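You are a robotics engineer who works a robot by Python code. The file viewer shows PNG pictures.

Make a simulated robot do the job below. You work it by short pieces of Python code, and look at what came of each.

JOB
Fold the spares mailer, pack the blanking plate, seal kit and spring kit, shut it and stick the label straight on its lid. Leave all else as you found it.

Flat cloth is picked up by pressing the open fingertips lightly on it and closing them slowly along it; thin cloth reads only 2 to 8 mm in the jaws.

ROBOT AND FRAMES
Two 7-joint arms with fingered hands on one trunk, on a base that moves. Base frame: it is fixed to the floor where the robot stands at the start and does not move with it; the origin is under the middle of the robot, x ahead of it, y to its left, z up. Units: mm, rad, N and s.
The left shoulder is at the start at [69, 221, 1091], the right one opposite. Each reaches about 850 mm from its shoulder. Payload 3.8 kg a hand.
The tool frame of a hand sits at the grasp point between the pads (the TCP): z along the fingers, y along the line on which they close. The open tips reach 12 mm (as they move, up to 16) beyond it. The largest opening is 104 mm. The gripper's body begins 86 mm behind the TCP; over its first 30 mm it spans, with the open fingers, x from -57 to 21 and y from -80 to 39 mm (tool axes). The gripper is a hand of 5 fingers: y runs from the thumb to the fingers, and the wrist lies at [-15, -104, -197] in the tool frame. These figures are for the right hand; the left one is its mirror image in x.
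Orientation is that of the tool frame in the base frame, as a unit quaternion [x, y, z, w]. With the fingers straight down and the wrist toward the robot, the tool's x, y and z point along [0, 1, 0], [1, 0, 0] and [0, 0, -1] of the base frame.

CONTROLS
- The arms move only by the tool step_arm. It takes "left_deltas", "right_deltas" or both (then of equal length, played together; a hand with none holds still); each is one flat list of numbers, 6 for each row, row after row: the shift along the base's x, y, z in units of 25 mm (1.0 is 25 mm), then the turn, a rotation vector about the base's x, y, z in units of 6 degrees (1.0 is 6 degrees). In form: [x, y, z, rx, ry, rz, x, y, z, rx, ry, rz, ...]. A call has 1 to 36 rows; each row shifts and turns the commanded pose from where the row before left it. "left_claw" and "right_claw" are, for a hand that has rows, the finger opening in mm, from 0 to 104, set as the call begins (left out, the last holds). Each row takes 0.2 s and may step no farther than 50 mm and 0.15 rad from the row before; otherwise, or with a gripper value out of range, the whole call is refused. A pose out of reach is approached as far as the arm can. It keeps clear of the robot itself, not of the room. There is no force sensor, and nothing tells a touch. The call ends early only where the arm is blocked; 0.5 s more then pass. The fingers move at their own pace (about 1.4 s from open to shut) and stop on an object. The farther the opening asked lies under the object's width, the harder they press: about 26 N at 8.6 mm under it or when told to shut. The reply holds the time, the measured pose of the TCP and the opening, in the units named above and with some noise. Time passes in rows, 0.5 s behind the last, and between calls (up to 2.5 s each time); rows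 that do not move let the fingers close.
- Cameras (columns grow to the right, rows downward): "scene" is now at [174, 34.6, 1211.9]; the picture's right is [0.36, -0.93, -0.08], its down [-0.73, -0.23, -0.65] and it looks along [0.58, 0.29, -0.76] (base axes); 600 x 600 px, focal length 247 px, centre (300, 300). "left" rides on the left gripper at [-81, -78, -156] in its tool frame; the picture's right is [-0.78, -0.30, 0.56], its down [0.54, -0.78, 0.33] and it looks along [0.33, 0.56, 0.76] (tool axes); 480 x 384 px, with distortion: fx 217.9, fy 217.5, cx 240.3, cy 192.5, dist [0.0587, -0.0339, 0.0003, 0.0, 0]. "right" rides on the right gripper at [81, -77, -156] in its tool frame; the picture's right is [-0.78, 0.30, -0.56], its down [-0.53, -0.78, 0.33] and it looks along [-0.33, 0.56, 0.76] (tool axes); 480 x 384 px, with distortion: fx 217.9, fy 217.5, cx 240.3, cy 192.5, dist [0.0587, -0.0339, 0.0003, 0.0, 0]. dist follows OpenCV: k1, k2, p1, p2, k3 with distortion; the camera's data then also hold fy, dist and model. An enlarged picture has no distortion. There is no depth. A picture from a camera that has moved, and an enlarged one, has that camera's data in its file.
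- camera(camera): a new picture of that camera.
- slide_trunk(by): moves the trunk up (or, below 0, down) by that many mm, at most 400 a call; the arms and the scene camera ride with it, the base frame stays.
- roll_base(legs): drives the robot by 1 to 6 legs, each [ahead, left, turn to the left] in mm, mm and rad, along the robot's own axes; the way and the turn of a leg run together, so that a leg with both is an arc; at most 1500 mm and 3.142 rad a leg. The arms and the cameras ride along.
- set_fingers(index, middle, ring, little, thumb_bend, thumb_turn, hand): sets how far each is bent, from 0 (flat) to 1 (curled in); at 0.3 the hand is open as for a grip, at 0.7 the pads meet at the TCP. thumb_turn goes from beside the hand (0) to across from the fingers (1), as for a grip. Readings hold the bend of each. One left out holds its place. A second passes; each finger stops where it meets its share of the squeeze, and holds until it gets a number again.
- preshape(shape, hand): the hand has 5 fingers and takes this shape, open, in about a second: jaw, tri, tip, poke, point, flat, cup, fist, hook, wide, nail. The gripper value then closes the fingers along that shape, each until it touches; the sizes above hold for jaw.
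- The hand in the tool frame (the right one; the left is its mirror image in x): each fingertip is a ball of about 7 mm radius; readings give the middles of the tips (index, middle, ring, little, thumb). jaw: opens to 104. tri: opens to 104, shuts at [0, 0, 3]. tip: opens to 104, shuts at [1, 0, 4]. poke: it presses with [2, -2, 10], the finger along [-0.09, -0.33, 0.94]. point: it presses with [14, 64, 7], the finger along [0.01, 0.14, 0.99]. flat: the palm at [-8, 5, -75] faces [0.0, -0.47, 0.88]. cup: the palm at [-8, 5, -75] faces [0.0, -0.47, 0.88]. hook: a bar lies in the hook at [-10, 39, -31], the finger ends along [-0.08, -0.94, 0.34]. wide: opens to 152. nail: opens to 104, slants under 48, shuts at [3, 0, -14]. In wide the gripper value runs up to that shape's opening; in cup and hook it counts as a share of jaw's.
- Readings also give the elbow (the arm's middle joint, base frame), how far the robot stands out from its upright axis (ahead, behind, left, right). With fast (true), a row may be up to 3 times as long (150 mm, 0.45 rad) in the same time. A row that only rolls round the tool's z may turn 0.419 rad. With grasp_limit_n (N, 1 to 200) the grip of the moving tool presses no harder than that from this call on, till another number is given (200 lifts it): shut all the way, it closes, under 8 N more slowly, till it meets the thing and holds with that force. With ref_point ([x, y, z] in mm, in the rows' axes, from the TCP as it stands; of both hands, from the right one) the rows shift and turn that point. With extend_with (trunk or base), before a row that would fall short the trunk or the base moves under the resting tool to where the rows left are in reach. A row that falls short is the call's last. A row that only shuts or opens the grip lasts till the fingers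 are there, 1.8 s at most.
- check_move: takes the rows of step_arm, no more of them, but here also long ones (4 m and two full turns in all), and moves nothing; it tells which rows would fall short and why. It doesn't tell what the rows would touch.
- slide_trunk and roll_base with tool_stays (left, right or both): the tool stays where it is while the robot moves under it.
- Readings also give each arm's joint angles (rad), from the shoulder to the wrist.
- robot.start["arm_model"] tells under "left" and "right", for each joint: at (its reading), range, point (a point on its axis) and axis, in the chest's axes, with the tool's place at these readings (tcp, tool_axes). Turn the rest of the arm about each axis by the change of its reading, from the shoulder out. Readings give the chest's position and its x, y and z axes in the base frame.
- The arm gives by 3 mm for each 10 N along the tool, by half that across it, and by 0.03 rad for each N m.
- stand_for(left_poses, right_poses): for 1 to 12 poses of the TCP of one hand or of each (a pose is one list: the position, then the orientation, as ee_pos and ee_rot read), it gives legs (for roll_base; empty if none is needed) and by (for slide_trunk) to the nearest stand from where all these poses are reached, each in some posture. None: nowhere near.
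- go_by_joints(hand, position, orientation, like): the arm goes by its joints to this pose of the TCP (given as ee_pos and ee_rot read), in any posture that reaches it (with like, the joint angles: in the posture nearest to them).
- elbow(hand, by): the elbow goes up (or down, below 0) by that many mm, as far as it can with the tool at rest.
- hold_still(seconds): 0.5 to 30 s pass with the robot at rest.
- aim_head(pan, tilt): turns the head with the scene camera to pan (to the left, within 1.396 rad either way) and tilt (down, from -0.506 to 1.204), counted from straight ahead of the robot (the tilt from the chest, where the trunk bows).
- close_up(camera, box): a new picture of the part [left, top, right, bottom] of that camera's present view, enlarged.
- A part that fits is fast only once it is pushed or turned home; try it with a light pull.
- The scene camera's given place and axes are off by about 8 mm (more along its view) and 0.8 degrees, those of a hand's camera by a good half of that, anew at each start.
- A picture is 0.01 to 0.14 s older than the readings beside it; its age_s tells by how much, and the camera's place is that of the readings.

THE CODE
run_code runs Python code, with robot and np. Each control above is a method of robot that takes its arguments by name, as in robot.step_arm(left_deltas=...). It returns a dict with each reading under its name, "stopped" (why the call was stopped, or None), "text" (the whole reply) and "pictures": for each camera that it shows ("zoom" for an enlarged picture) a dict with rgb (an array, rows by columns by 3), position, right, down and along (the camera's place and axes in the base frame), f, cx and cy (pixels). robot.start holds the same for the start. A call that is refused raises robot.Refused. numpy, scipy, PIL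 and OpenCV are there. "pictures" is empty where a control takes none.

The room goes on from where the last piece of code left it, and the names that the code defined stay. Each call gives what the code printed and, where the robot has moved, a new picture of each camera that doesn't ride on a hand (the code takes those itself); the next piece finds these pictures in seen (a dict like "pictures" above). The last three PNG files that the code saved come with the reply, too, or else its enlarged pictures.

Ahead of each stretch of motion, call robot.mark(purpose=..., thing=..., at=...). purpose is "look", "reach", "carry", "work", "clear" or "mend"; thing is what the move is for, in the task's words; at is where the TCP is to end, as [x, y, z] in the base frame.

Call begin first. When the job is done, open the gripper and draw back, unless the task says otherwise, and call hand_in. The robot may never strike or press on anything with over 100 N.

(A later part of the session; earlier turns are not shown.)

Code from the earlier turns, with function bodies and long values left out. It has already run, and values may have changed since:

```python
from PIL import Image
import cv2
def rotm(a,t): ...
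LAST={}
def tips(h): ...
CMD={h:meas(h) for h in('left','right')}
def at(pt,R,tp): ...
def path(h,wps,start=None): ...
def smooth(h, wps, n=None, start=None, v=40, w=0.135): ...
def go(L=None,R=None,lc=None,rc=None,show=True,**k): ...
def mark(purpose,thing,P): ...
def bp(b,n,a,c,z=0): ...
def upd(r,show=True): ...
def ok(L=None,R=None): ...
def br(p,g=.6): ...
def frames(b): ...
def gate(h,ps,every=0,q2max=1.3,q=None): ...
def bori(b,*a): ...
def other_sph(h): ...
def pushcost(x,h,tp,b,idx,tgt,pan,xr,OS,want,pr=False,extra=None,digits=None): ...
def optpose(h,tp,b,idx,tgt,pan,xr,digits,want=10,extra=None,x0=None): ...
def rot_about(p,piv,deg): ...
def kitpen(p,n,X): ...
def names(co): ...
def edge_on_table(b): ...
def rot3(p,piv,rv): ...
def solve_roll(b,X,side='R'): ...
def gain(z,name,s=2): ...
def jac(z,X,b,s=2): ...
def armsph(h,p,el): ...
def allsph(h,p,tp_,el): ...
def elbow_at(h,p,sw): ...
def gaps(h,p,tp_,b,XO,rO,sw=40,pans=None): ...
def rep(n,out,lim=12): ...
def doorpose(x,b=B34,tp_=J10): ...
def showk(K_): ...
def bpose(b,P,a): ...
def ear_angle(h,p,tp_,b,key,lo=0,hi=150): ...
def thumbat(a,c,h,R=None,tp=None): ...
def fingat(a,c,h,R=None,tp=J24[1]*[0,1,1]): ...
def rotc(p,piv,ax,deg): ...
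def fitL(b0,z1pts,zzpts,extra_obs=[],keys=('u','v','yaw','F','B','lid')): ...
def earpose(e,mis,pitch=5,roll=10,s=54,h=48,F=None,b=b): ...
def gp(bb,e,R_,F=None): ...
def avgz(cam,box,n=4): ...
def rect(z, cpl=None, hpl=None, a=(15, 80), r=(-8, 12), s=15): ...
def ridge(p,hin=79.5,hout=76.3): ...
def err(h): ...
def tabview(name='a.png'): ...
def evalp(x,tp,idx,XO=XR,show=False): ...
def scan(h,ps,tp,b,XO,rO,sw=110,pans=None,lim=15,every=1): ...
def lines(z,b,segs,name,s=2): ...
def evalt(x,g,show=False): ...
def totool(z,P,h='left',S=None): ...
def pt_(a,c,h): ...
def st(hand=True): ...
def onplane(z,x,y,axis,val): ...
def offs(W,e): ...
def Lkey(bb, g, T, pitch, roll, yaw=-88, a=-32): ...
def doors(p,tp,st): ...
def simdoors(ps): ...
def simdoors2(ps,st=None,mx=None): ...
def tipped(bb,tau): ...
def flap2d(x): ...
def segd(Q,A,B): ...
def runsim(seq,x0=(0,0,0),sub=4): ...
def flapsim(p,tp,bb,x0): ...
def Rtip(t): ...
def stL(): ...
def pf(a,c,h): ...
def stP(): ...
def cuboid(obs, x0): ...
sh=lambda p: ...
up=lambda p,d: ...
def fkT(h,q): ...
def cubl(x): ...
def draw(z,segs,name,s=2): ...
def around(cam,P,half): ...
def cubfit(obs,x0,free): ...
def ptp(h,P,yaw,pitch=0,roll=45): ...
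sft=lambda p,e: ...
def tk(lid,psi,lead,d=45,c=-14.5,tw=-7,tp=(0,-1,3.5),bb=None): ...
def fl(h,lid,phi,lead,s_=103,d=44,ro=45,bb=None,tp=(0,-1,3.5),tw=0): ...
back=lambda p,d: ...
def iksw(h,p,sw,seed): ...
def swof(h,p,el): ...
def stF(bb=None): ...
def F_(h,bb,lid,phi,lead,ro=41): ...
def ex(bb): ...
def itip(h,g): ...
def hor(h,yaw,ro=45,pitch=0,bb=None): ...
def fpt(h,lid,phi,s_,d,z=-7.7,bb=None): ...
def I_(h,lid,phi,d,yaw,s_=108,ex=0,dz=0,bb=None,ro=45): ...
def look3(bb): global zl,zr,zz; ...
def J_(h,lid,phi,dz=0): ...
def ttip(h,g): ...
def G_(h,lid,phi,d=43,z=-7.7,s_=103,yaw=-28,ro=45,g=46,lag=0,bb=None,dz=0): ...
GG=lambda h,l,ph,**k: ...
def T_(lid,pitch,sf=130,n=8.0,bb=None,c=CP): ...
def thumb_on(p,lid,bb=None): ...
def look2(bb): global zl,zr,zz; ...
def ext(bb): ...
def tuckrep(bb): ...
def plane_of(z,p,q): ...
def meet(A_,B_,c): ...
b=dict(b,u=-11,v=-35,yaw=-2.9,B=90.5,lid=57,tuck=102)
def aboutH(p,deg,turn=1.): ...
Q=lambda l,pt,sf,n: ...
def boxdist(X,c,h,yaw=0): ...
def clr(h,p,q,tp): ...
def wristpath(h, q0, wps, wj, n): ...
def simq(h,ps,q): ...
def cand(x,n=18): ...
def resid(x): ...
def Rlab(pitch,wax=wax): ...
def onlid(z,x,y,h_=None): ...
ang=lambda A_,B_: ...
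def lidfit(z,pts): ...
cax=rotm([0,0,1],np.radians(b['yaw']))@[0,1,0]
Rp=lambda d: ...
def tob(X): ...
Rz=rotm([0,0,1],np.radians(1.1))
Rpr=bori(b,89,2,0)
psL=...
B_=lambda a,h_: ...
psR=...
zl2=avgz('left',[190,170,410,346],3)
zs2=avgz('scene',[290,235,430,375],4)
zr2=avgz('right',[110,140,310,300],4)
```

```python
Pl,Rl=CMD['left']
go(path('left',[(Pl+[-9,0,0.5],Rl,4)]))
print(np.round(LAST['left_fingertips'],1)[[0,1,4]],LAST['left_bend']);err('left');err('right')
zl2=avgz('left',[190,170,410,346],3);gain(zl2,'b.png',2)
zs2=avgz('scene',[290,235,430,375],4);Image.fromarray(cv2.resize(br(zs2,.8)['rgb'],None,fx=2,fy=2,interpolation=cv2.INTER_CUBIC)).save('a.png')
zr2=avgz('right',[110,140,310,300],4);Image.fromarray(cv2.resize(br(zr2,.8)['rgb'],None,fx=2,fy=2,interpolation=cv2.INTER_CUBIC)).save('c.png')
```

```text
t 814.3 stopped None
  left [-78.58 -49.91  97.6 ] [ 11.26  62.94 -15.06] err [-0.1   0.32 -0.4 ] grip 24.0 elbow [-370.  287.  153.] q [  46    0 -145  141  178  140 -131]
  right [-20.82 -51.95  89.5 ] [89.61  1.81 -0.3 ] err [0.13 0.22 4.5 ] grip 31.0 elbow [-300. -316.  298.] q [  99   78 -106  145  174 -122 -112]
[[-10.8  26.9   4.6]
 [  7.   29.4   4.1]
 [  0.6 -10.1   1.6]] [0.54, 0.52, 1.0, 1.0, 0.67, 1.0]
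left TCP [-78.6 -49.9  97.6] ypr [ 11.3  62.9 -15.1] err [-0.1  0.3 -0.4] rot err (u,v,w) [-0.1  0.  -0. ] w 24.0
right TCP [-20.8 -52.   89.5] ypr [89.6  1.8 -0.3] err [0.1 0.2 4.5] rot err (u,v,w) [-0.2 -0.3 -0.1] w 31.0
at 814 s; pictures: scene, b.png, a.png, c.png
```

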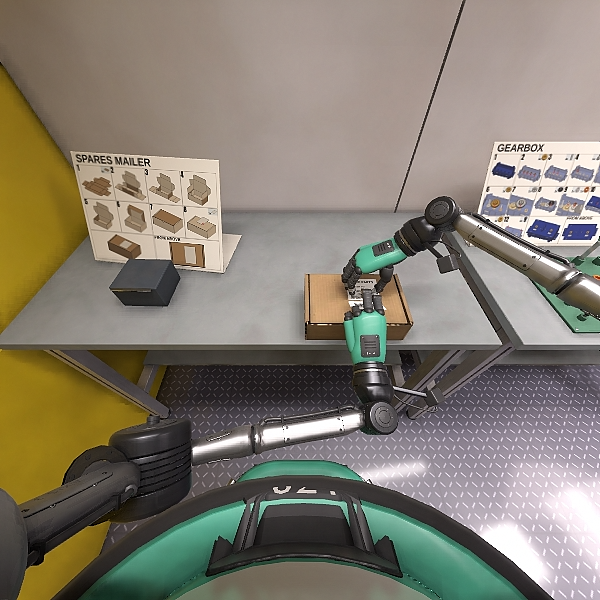

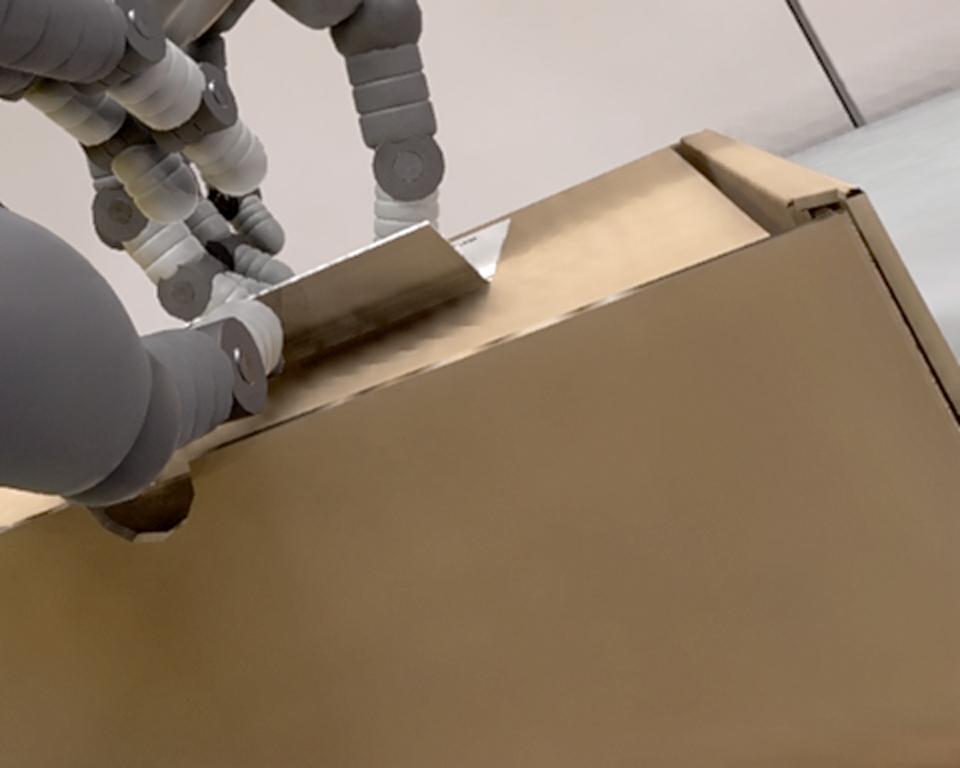

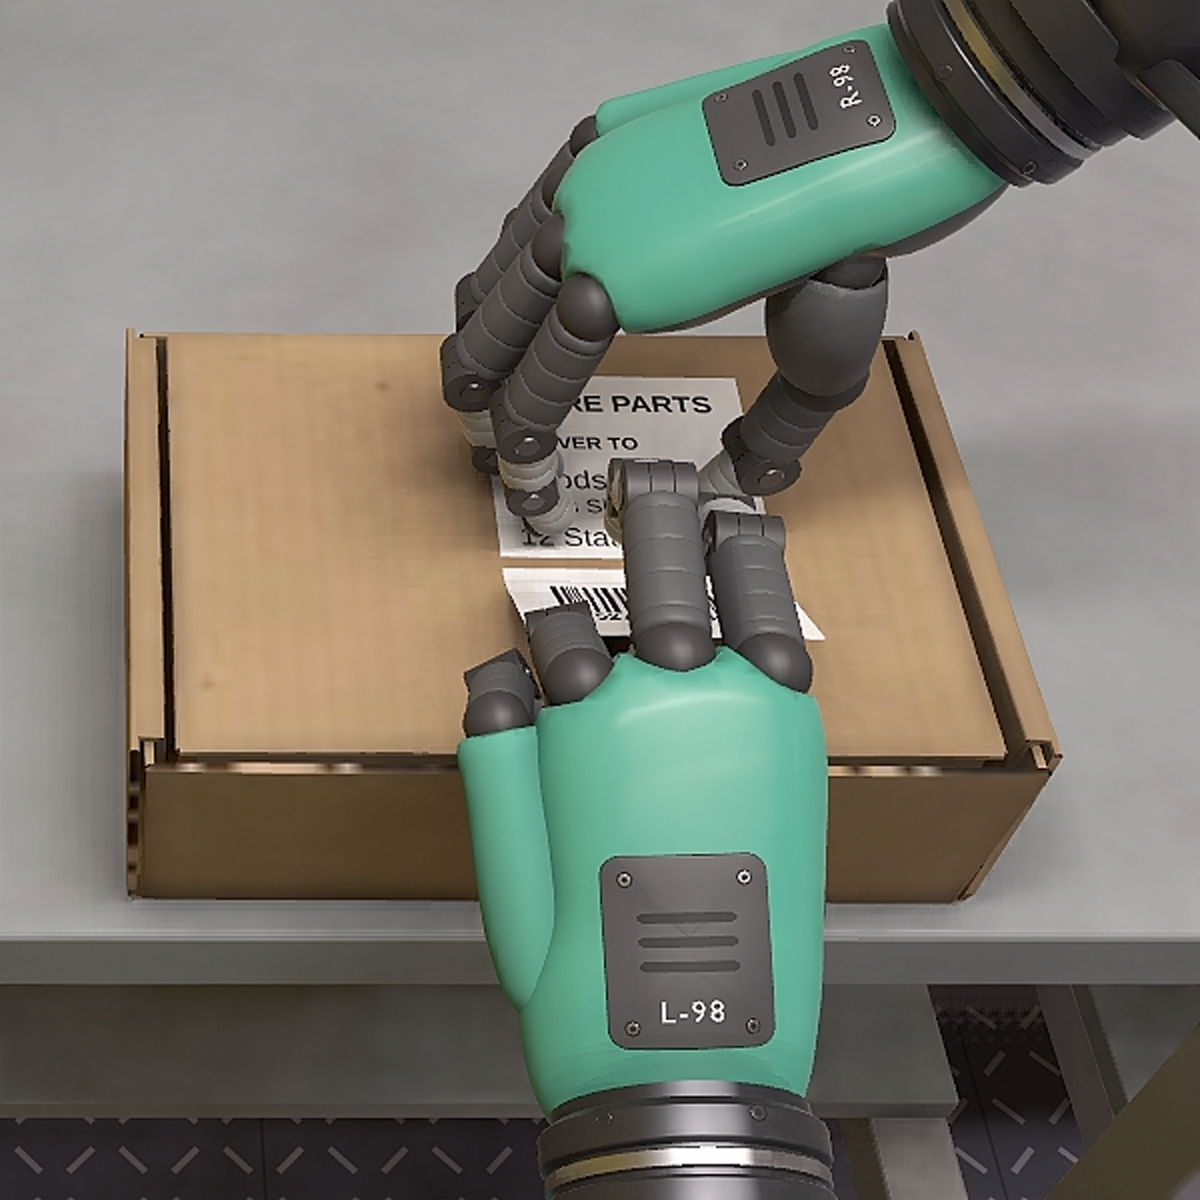

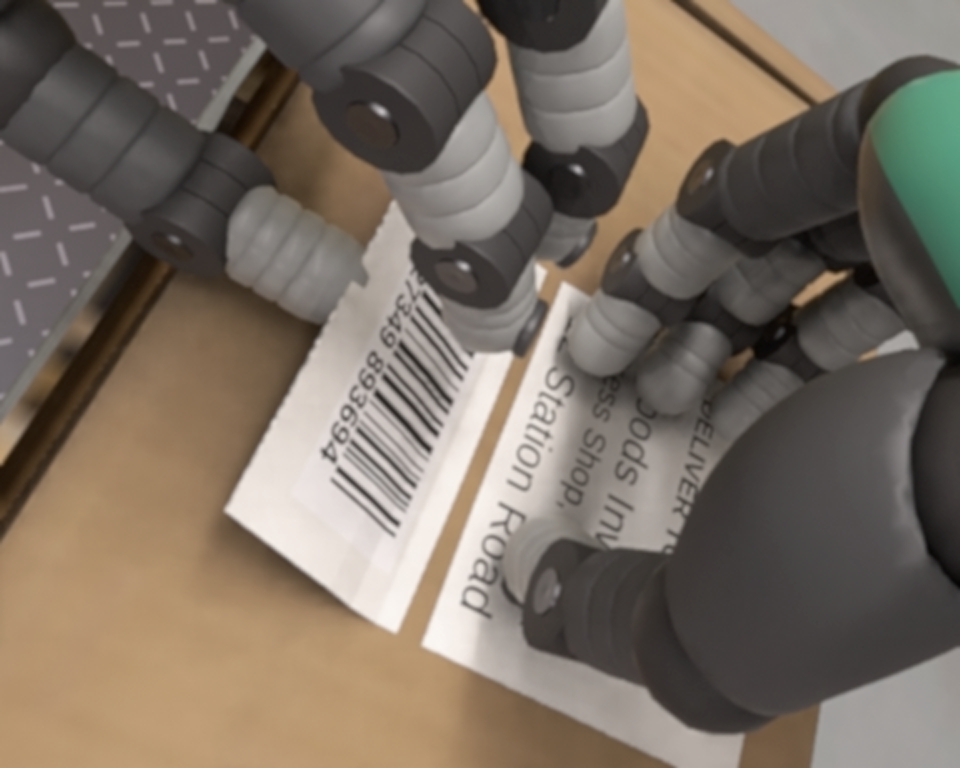

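```python
zs_prev=zs2;Pl,Rl=CMD['left'];th=Pl+Rl@np.array([.6,-10,1.6])
R2=rotm(cax,np.radians(12))@Rl
p2=at(th+[-5,0,-3],R2,[.6,-10,1.6])
psL=path('left',[(p2[0],p2[1],4)]);ok(psL)
go(psL)
print(np.round(LAST['left_fingertips'],1)[[0,1,4]],tob(tips('left'))[[0,1,4]].round(1));err('left');err('right')
zl2=avgz('left',[190,170,410,346],3);gain(zl2,'b.png',2)
zs2=avgz('scene',[290,235,430,375],4);Image.fromarray(cv2.resize(br(zs2,.8)['rgb'],None,fx=2,fy=2,interpolation=cv2.INTER_CUBIC)).save('a.png')
zr2=avgz('right',[110,140,310,300],4);Image.fromarray(cv2.resize(br(zr2,.8)['rgb'],None,fx=2,fy=2,interpolation=cv2.INTER_CUBIC)).save('c.png')
```

```text
check 4 rows: every row is in reach
left fingertips at the last pose, as now bent (base frame): [[626.0, -112.0, 964.0], [622.0, -95.0, 964.0], [543.0, -100.0, 977.0], [535.0, -90.0, 980.0], [600.0, -113.0, 935.0]]
t 816.3 stopped None
  left [-81.88 -51.21  93.5 ] [  8.21  50.93 -11.46] err [-0.35 -1.   -0.66] grip 24.3 elbow [-380.  289.  145.] q [  42    2 -136  155  198  135 -149]
  right [-23.53 -50.6   88.9 ] [89.61  1.7  -0.28] err [-2.58  1.57  3.9 ] grip 30.5 elbow [-300. -316.  298.] q [  99   78 -106  145  174 -122 -112]
[[-6.  30.6  4.5]
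 [11.1 31.   3.7]
 [ 0.2 -7.9  1. ]] [[-38.4 -22.2 113.7]
 [-38.4  -5.1 112.4]
 [-65.1 -18.9  85.2]]
left TCP [-81.9 -51.2  93.5] ypr [  8.2  50.9 -11.5] err [-0.3 -1.  -0.7] rot err (u,v,w) [-0.   0.2 -0. ] w 24.3
right TCP [-23.5 -50.6  88.9] ypr [89.6  1.7 -0.3] err [-2.6  1.6  3.9] rot err (u,v,w) [-0.3 -0.3 -0.1] w 30.5
at 816 s; pictures: scene, b.png, a.png, c.png
```

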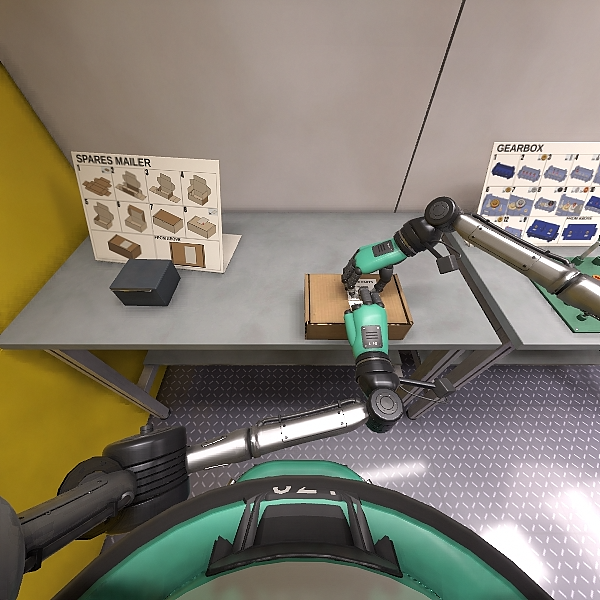

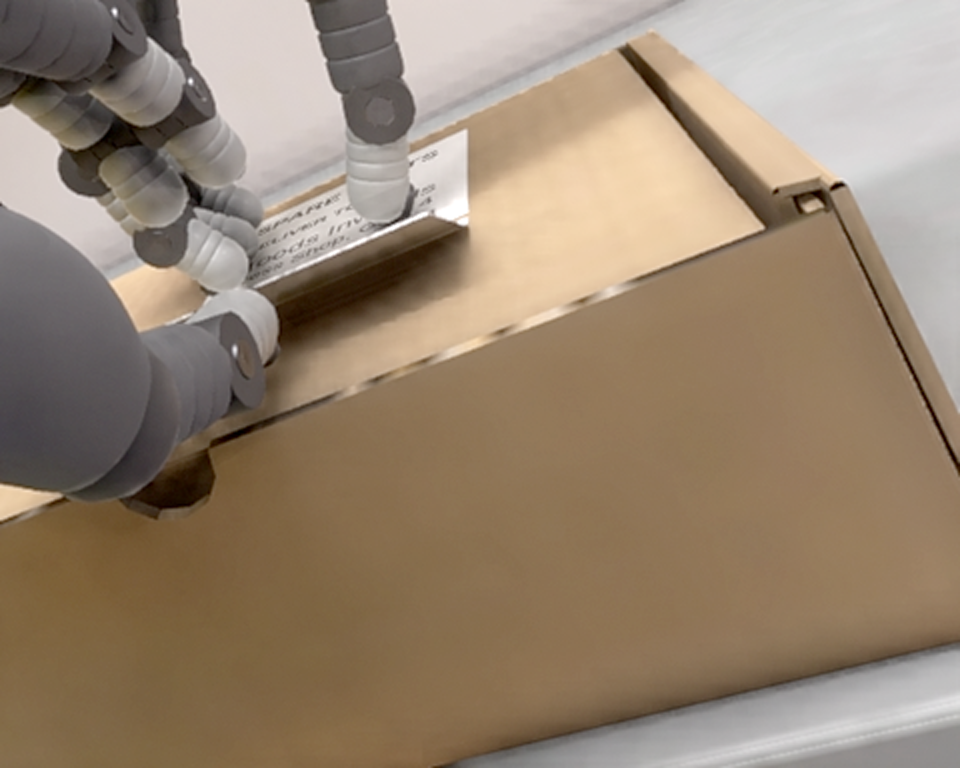

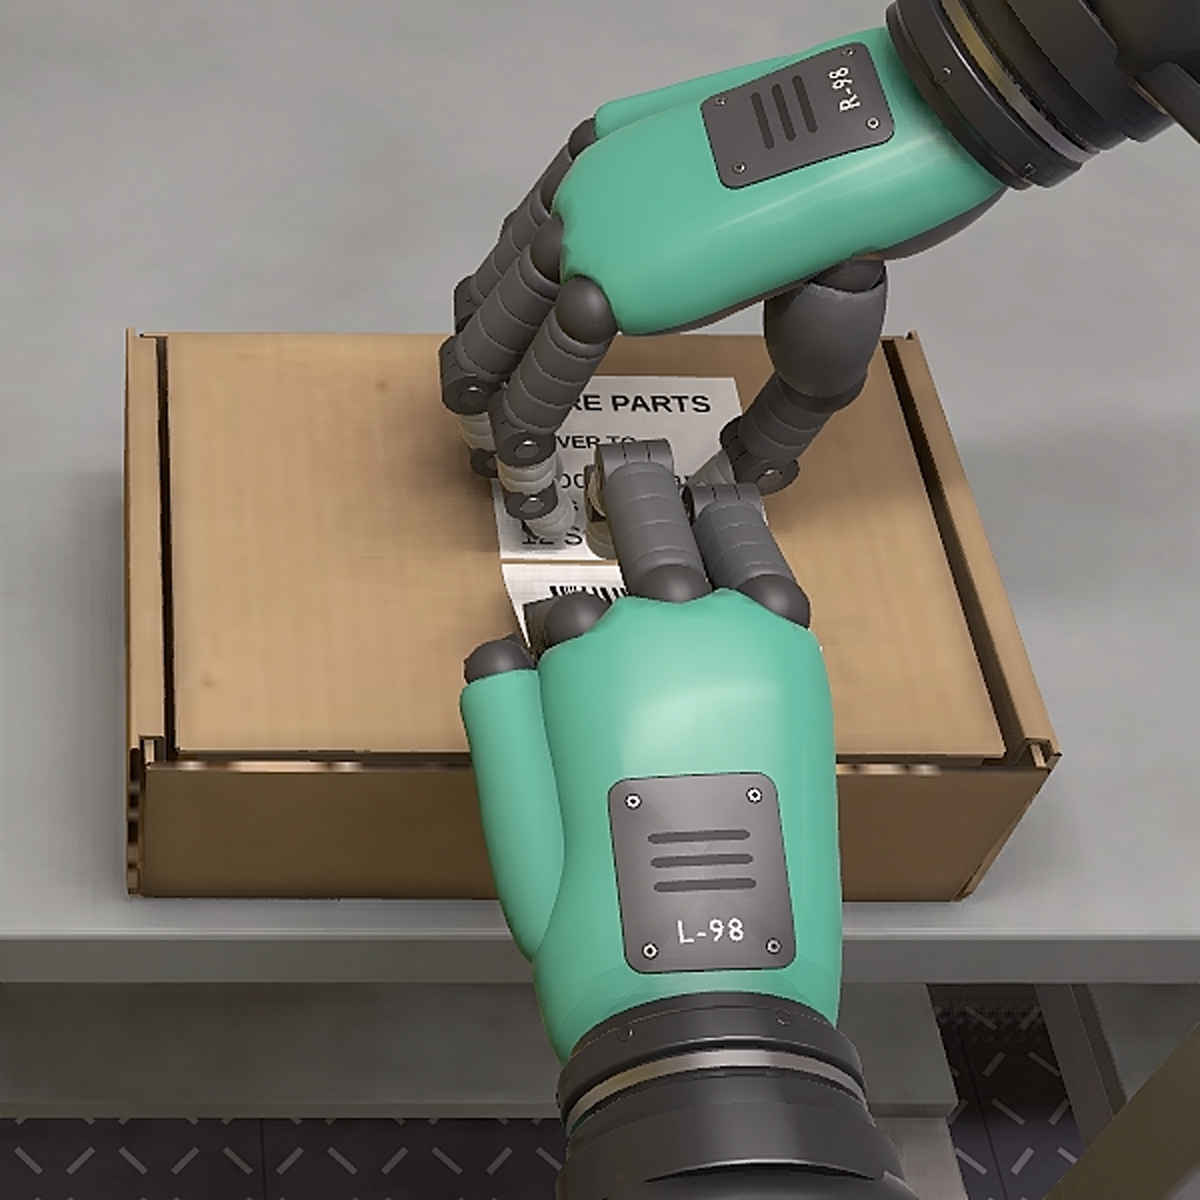

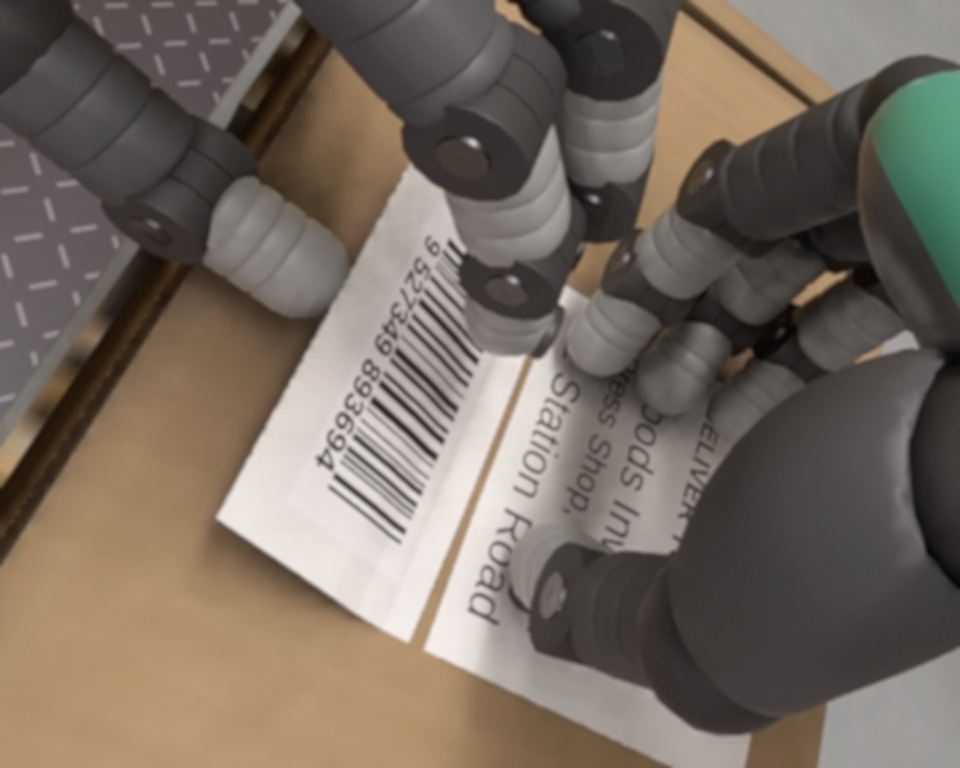

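```python
dy,c_=lidfit(zs2,dict(BL=(166,334),BR=(881,338),FR=(1005,757),FL=(180,751)))
Pc=bp(b,'base',c_[0],c_[1],0);b.update(u=float(Pc[0]),v=float(Pc[1]),yaw=float(b['yaw']+dy));print(b['u'],b['v'],b['yaw'])
Pl,Rl=CMD['left'];R3=rotm(cax,np.radians(-8))@Rl
psL=path('left',[(Pl+[-7,0,1.5],Rl,2),(Pl+[-16,0,9],Rl,2),(Pl+[-62,30,28],R3,3)])
gate('left',psL,4,1.8);ok(psL)
mark('clear','label',psL[-1][0])
go(psL)
err('right')
zl2=avgz('left',[190,150,410,326],3);gain(zl2,'b.png',2)
zs2=avgz('scene',[290,235,430,375],4);Image.fromarray(cv2.resize(br(zs2,.8)['rgb'],None,fx=2,fy=2,interpolation=cv2.INTER_CUBIC)).save('a.png')
zr2=avgz('right',[110,140,310,300],4);Image.fromarray(cv2.resize(br(zr2,.8)['rgb'],None,fx=2,fy=2,interpolation=cv2.INTER_CUBIC)).save('c.png')
```

```text
lid yaw vs model [-1.  -1.  -0.4 -1.3] centre [-3.9 -1.3 72.9]
-25.06998103893641 -33.51632568269171 -0.2901351414686175
   0 [  41.    2. -136.  155.  197.  135. -149.] elbow [-382.  292.  147.] wd [485.]
   4 [  38.    7. -141.  165.  191.  141. -151.] elbow [-391.  307.  142.] wd [464.]
   6 [  35.   15. -148.  175.  179.  147. -150.] elbow [-401.  330.  139.] wd [444.]
left end q [  35.   15. -148.  175.  179.  147. -150.] bad []
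check 7 rows: every row is in reach
left fingertips at the last pose, as now bent (base frame): [[555.0, -99.0, 998.0], [550.0, -83.0, 996.0], [471.0, -93.0, 998.0], [463.0, -83.0, 999.0], [533.0, -104.0, 965.0]]
t 818.2 stopped None
  left [-142.8   -19.85  122.5 ] [ 10.08  58.91 -13.68] err [0.73 0.36 0.34] grip 24.3 elbow [-401.  327.  139.] q [  35   15 -148  176  179  148 -150]
  right [-22.59 -51.88  87.5 ] [89.61  1.7  -0.28] err [-1.64  0.3   2.5 ] grip 33.4 elbow [-304. -313.  298.] q [  99   78 -106  145  174 -122 -112]
right TCP [-22.6 -51.9  87.5] ypr [89.6  1.7 -0.3] err [-1.6  0.3  2.5] rot err (u,v,w) [-0.3 -0.3 -0.1] w 33.4
at 818 s; pictures: scene, b.png, a.png, c.png
```

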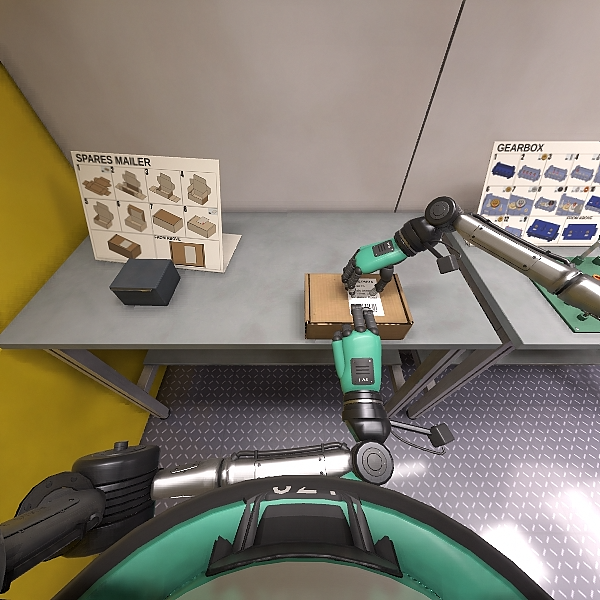

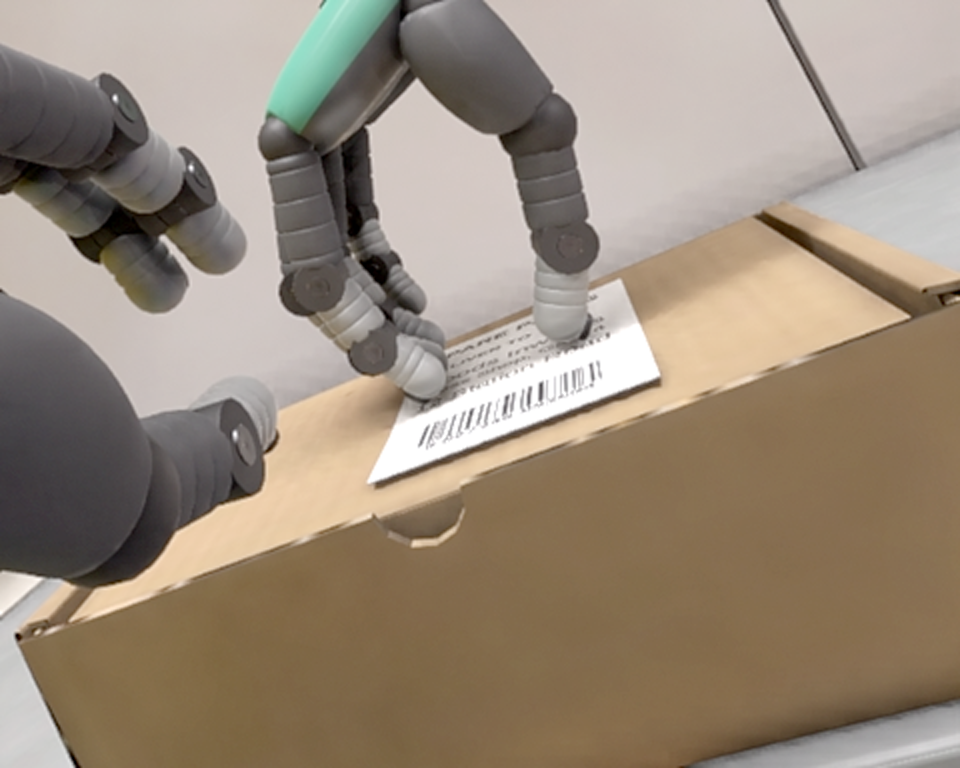

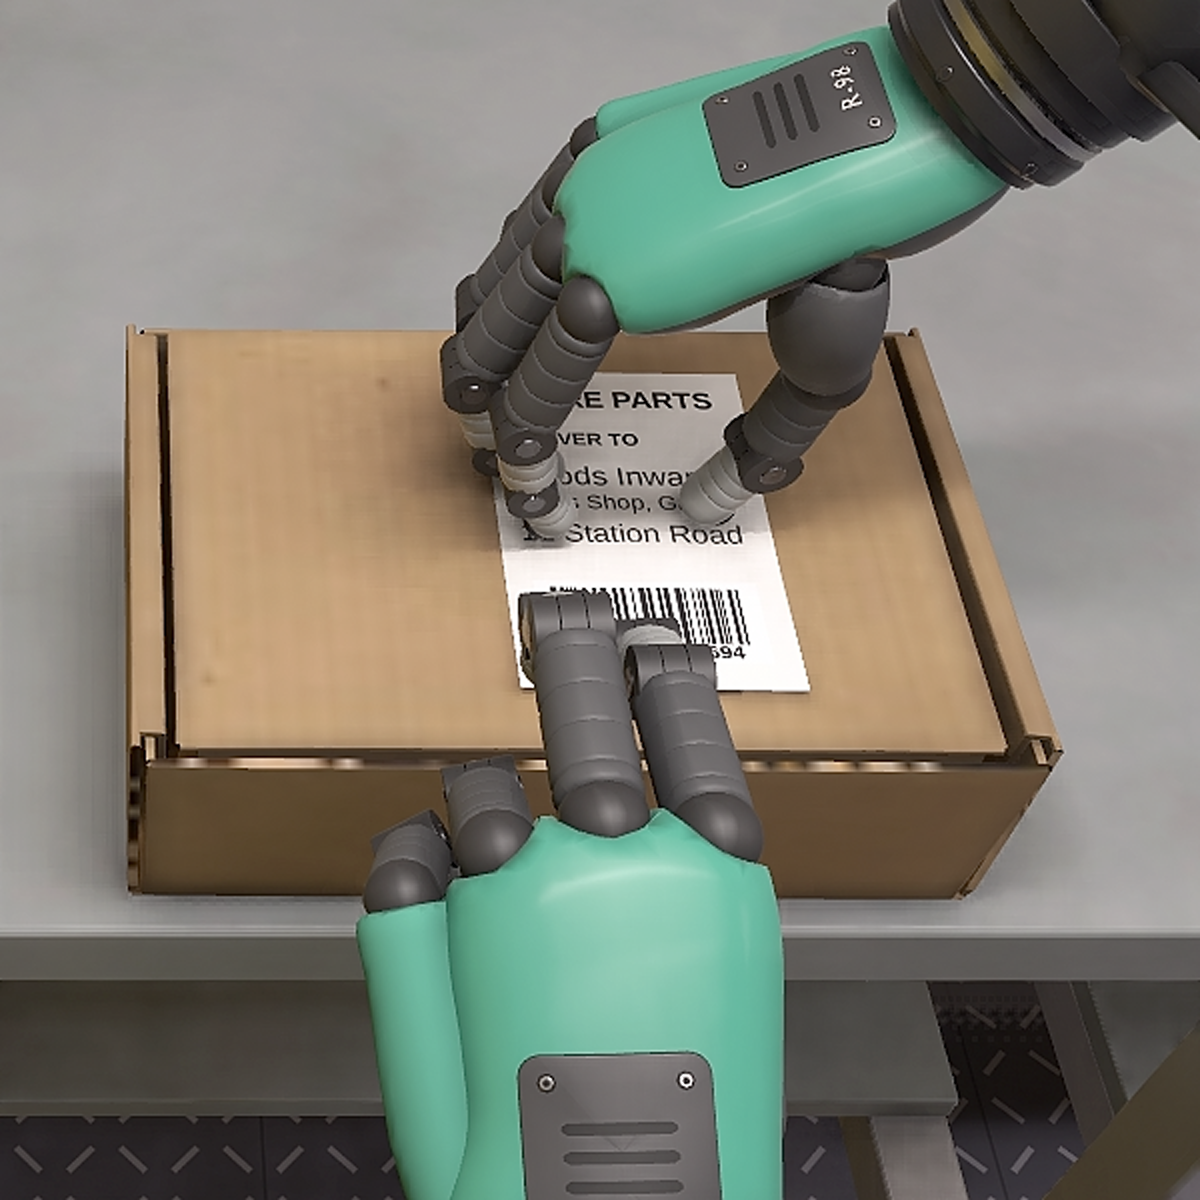

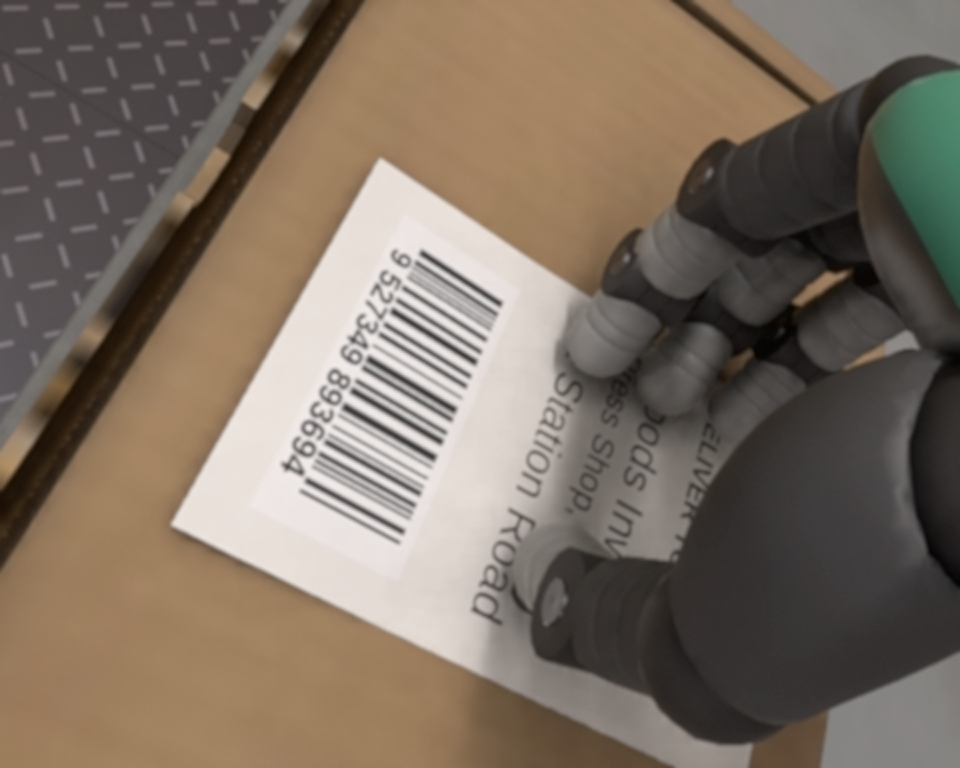

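```python
for k,p in dict(fr=(737,375),nr=(810,691),nl=(521,688)).items(): print(k,onlid(zs2,*p).round(1))
B_=lambda a,h_,c=-20:bp(b,'base',a,c,h_)
a0=tob(CMD['right'][0])[0][0];print(a0)
psR=path('right',[(B_(a0,94),Rpr,1),(B_(-16,100),Rpr,1),(B_(-35,96),Rpr,1),(B_(-38,88),Rpr,2),(B_(-38,82),Rpr,2),(B_(-38,82),Rpr,3)])
mark('work','label',psR[-1][0])
go(None,psR)
err('right');print(tob(tips('right')).round(1))
zl2=avgz('left',[190,150,410,326],3);gain(zl2,'b.png',2)
zs2=avgz('scene',[290,235,430,375],4);Image.fromarray(cv2.resize(br(zs2,.8)['rgb'],None,fx=2,fy=2,interpolation=cv2.INTER_CUBIC)).save('a.png')
zr2=avgz('right',[110,140,310,300],4);Image.fromarray(cv2.resize(br(zr2,.8)['rgb'],None,fx=2,fy=2,interpolation=cv2.INTER_CUBIC)).save('c.png')
```

```text
fr [ 58.  -61.3  74.5]
nr [-55.4 -60.2  71.5]
nl [-54.9  16.3  71.5]
4.215254695787241
t 820.4 stopped None
  left [-143.47  -20.57  123.6 ] [ 10.34  58.88 -13.82] err [ 0.06 -0.36  1.44] grip 24.3 elbow [-401.  327.  139.] q [  35   15 -148  175  179  148 -150]
  right [-64.57 -54.08  88.1 ] [89.61  1.56 -0.37] err [-1.4  -0.75  4.6 ] grip 30.3 elbow [-330. -339.  296.] q [  92   90 -104  166  173 -117 -105]
right TCP [-64.6 -54.1  88.1] ypr [89.6  1.6 -0.4] err [-1.4 -0.8  4.6] rot err (u,v,w) [-0.4 -0.4 -0.1] w 30.3
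[[-45.    1.3  83.5]
 [-28.2   0.7  83.8]
 [-12.1   1.6  87.1]
 [  3.3   3.6  99.5]
 [-39.5 -43.1  82. ]]
at 820 s; pictures: scene, b.png, a.png, c.png
```

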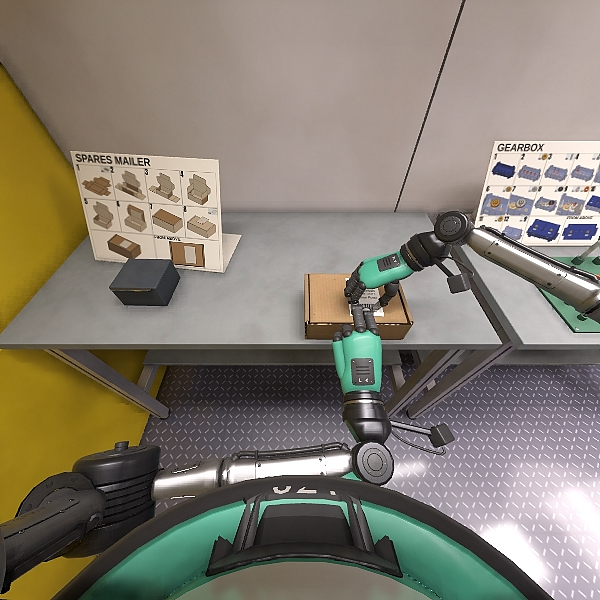

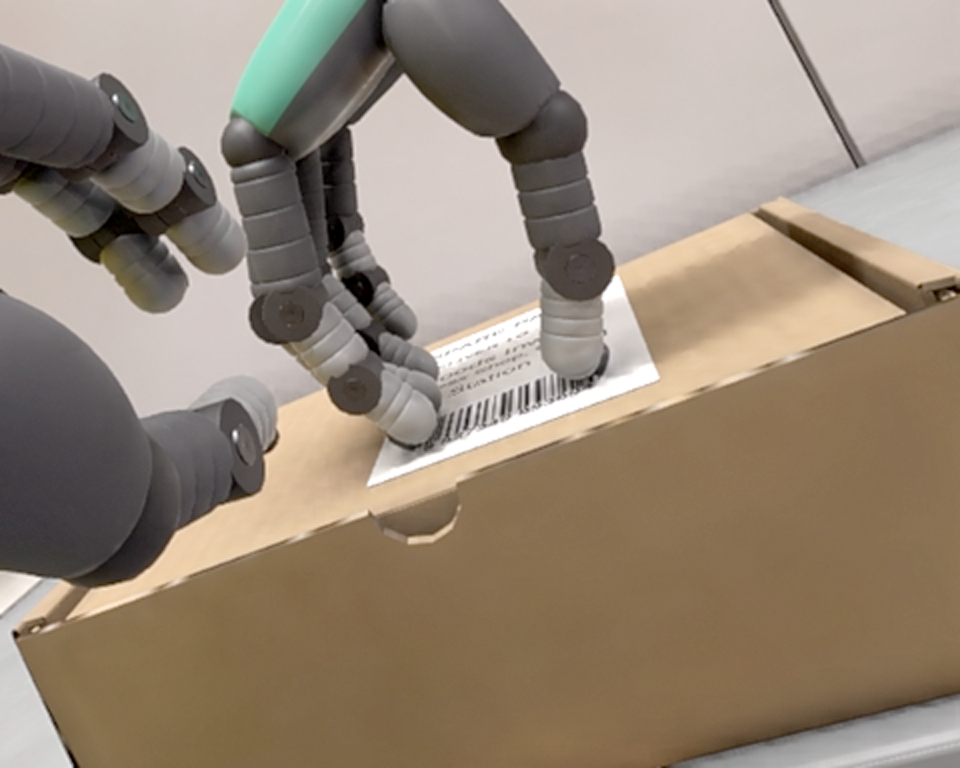

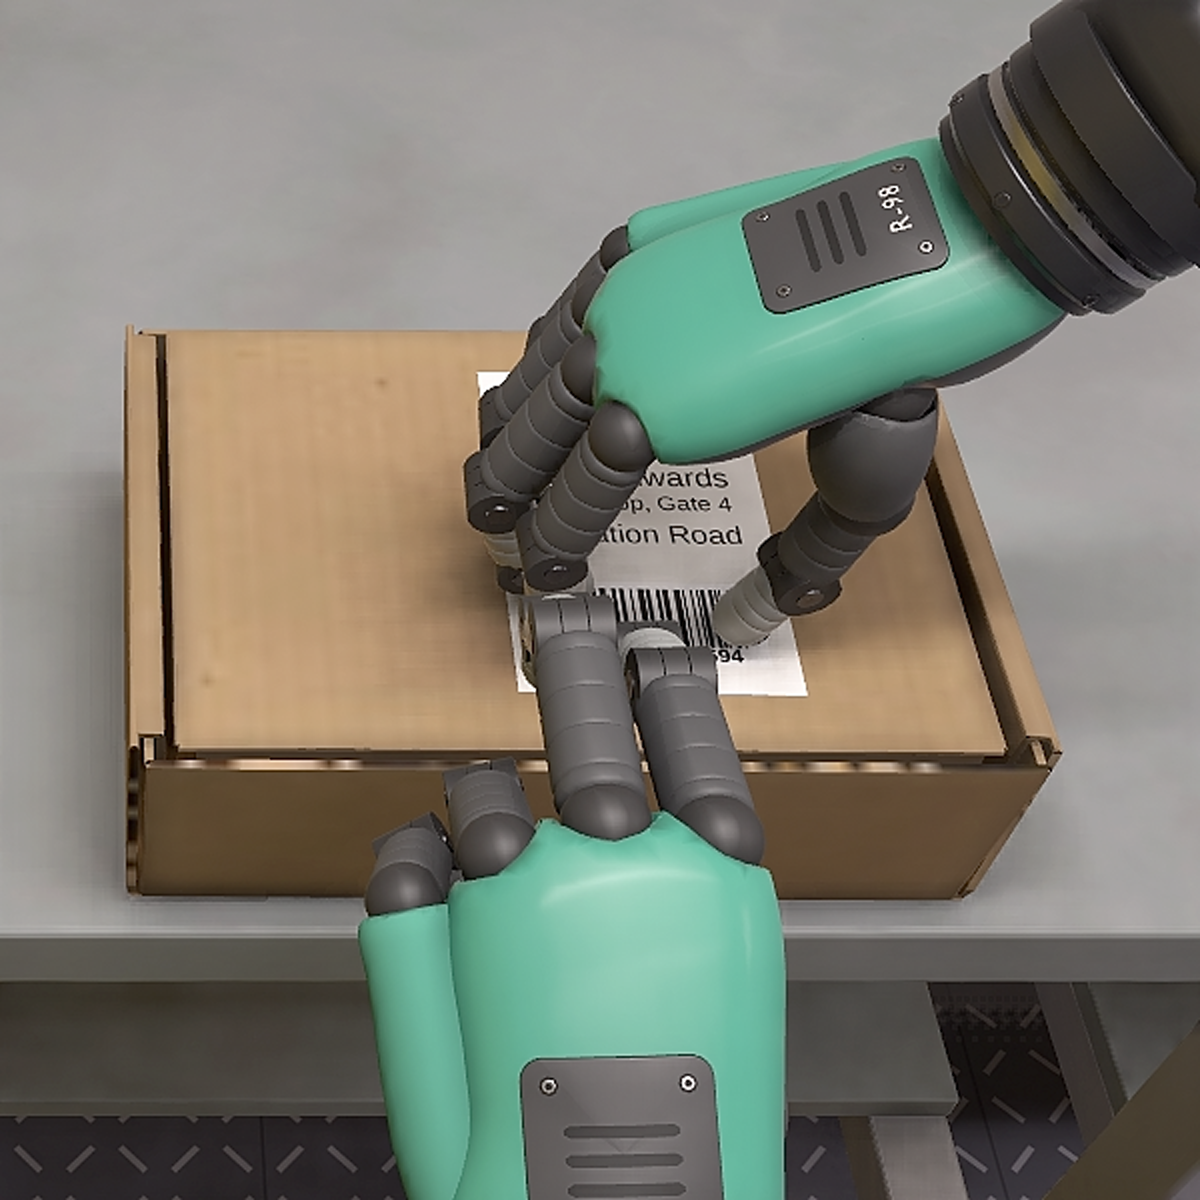

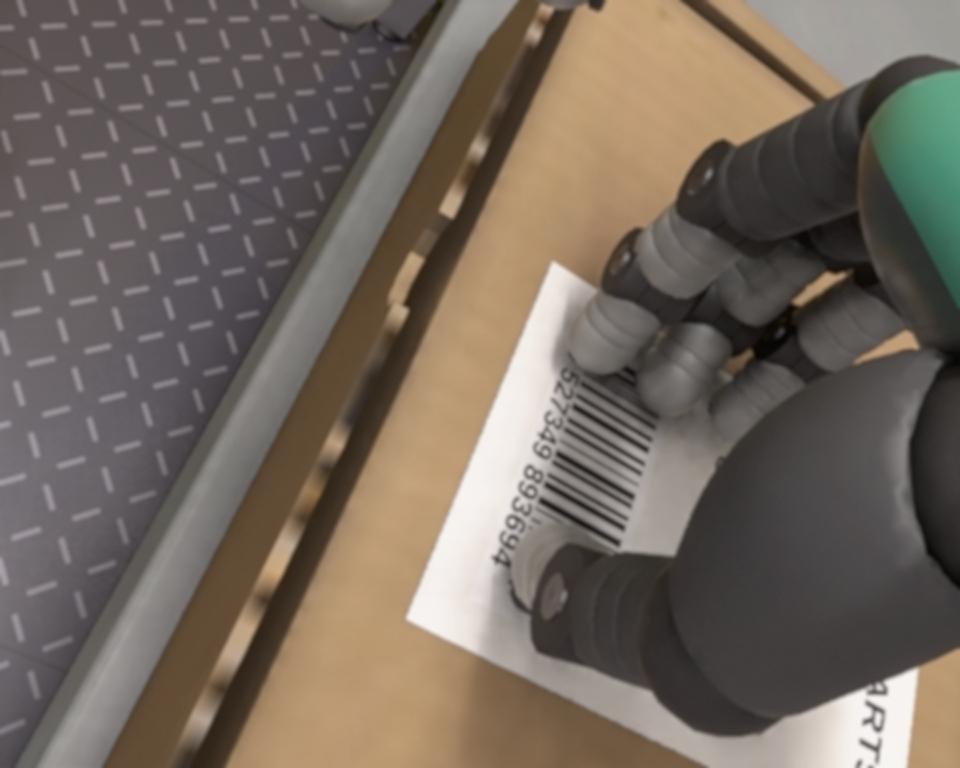

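```python
psR=path('right',[(B_(-38,94),Rpr,1),(B_(-28,106),Rpr,1),(B_(10,116),Rpr,2)])
mark('clear','label',psR[-1][0])
go(None,psR)
zl2=avgz('left',[265,195,355,267],6);gain(zl2,'b.png',2)
zs2=avgz('scene',[335,270,395,330],6);Image.fromarray(cv2.resize(br(zs2,.8)['rgb'],None,fx=2,fy=2,interpolation=cv2.INTER_CUBIC)).save('a.png')
zr2=avgz('right',[130,170,310,314],5);Image.fromarray(cv2.resize(br(zr2,.8)['rgb'],None,fx=2,fy=2,interpolation=cv2.INTER_CUBIC)).save('c.png')
```

```text
t 821.7 stopped None
  left [-143.09  -20.38  122.9 ] [ 10.32  58.78 -13.68] err [ 0.44 -0.18  0.74] grip 24.3 elbow [-398.  328.  135.] q [  35   14 -148  175  179  148 -150]
  right [-17.23 -53.5  116.2 ] [89.71  2.09  0.01] err [-2.05  0.06 -1.3 ] grip 30.2 elbow [-297. -313.  309.] q [ 104   78 -105  146  176 -126 -109]
at 822 s; pictures: scene, b.png, a.png, c.png
```

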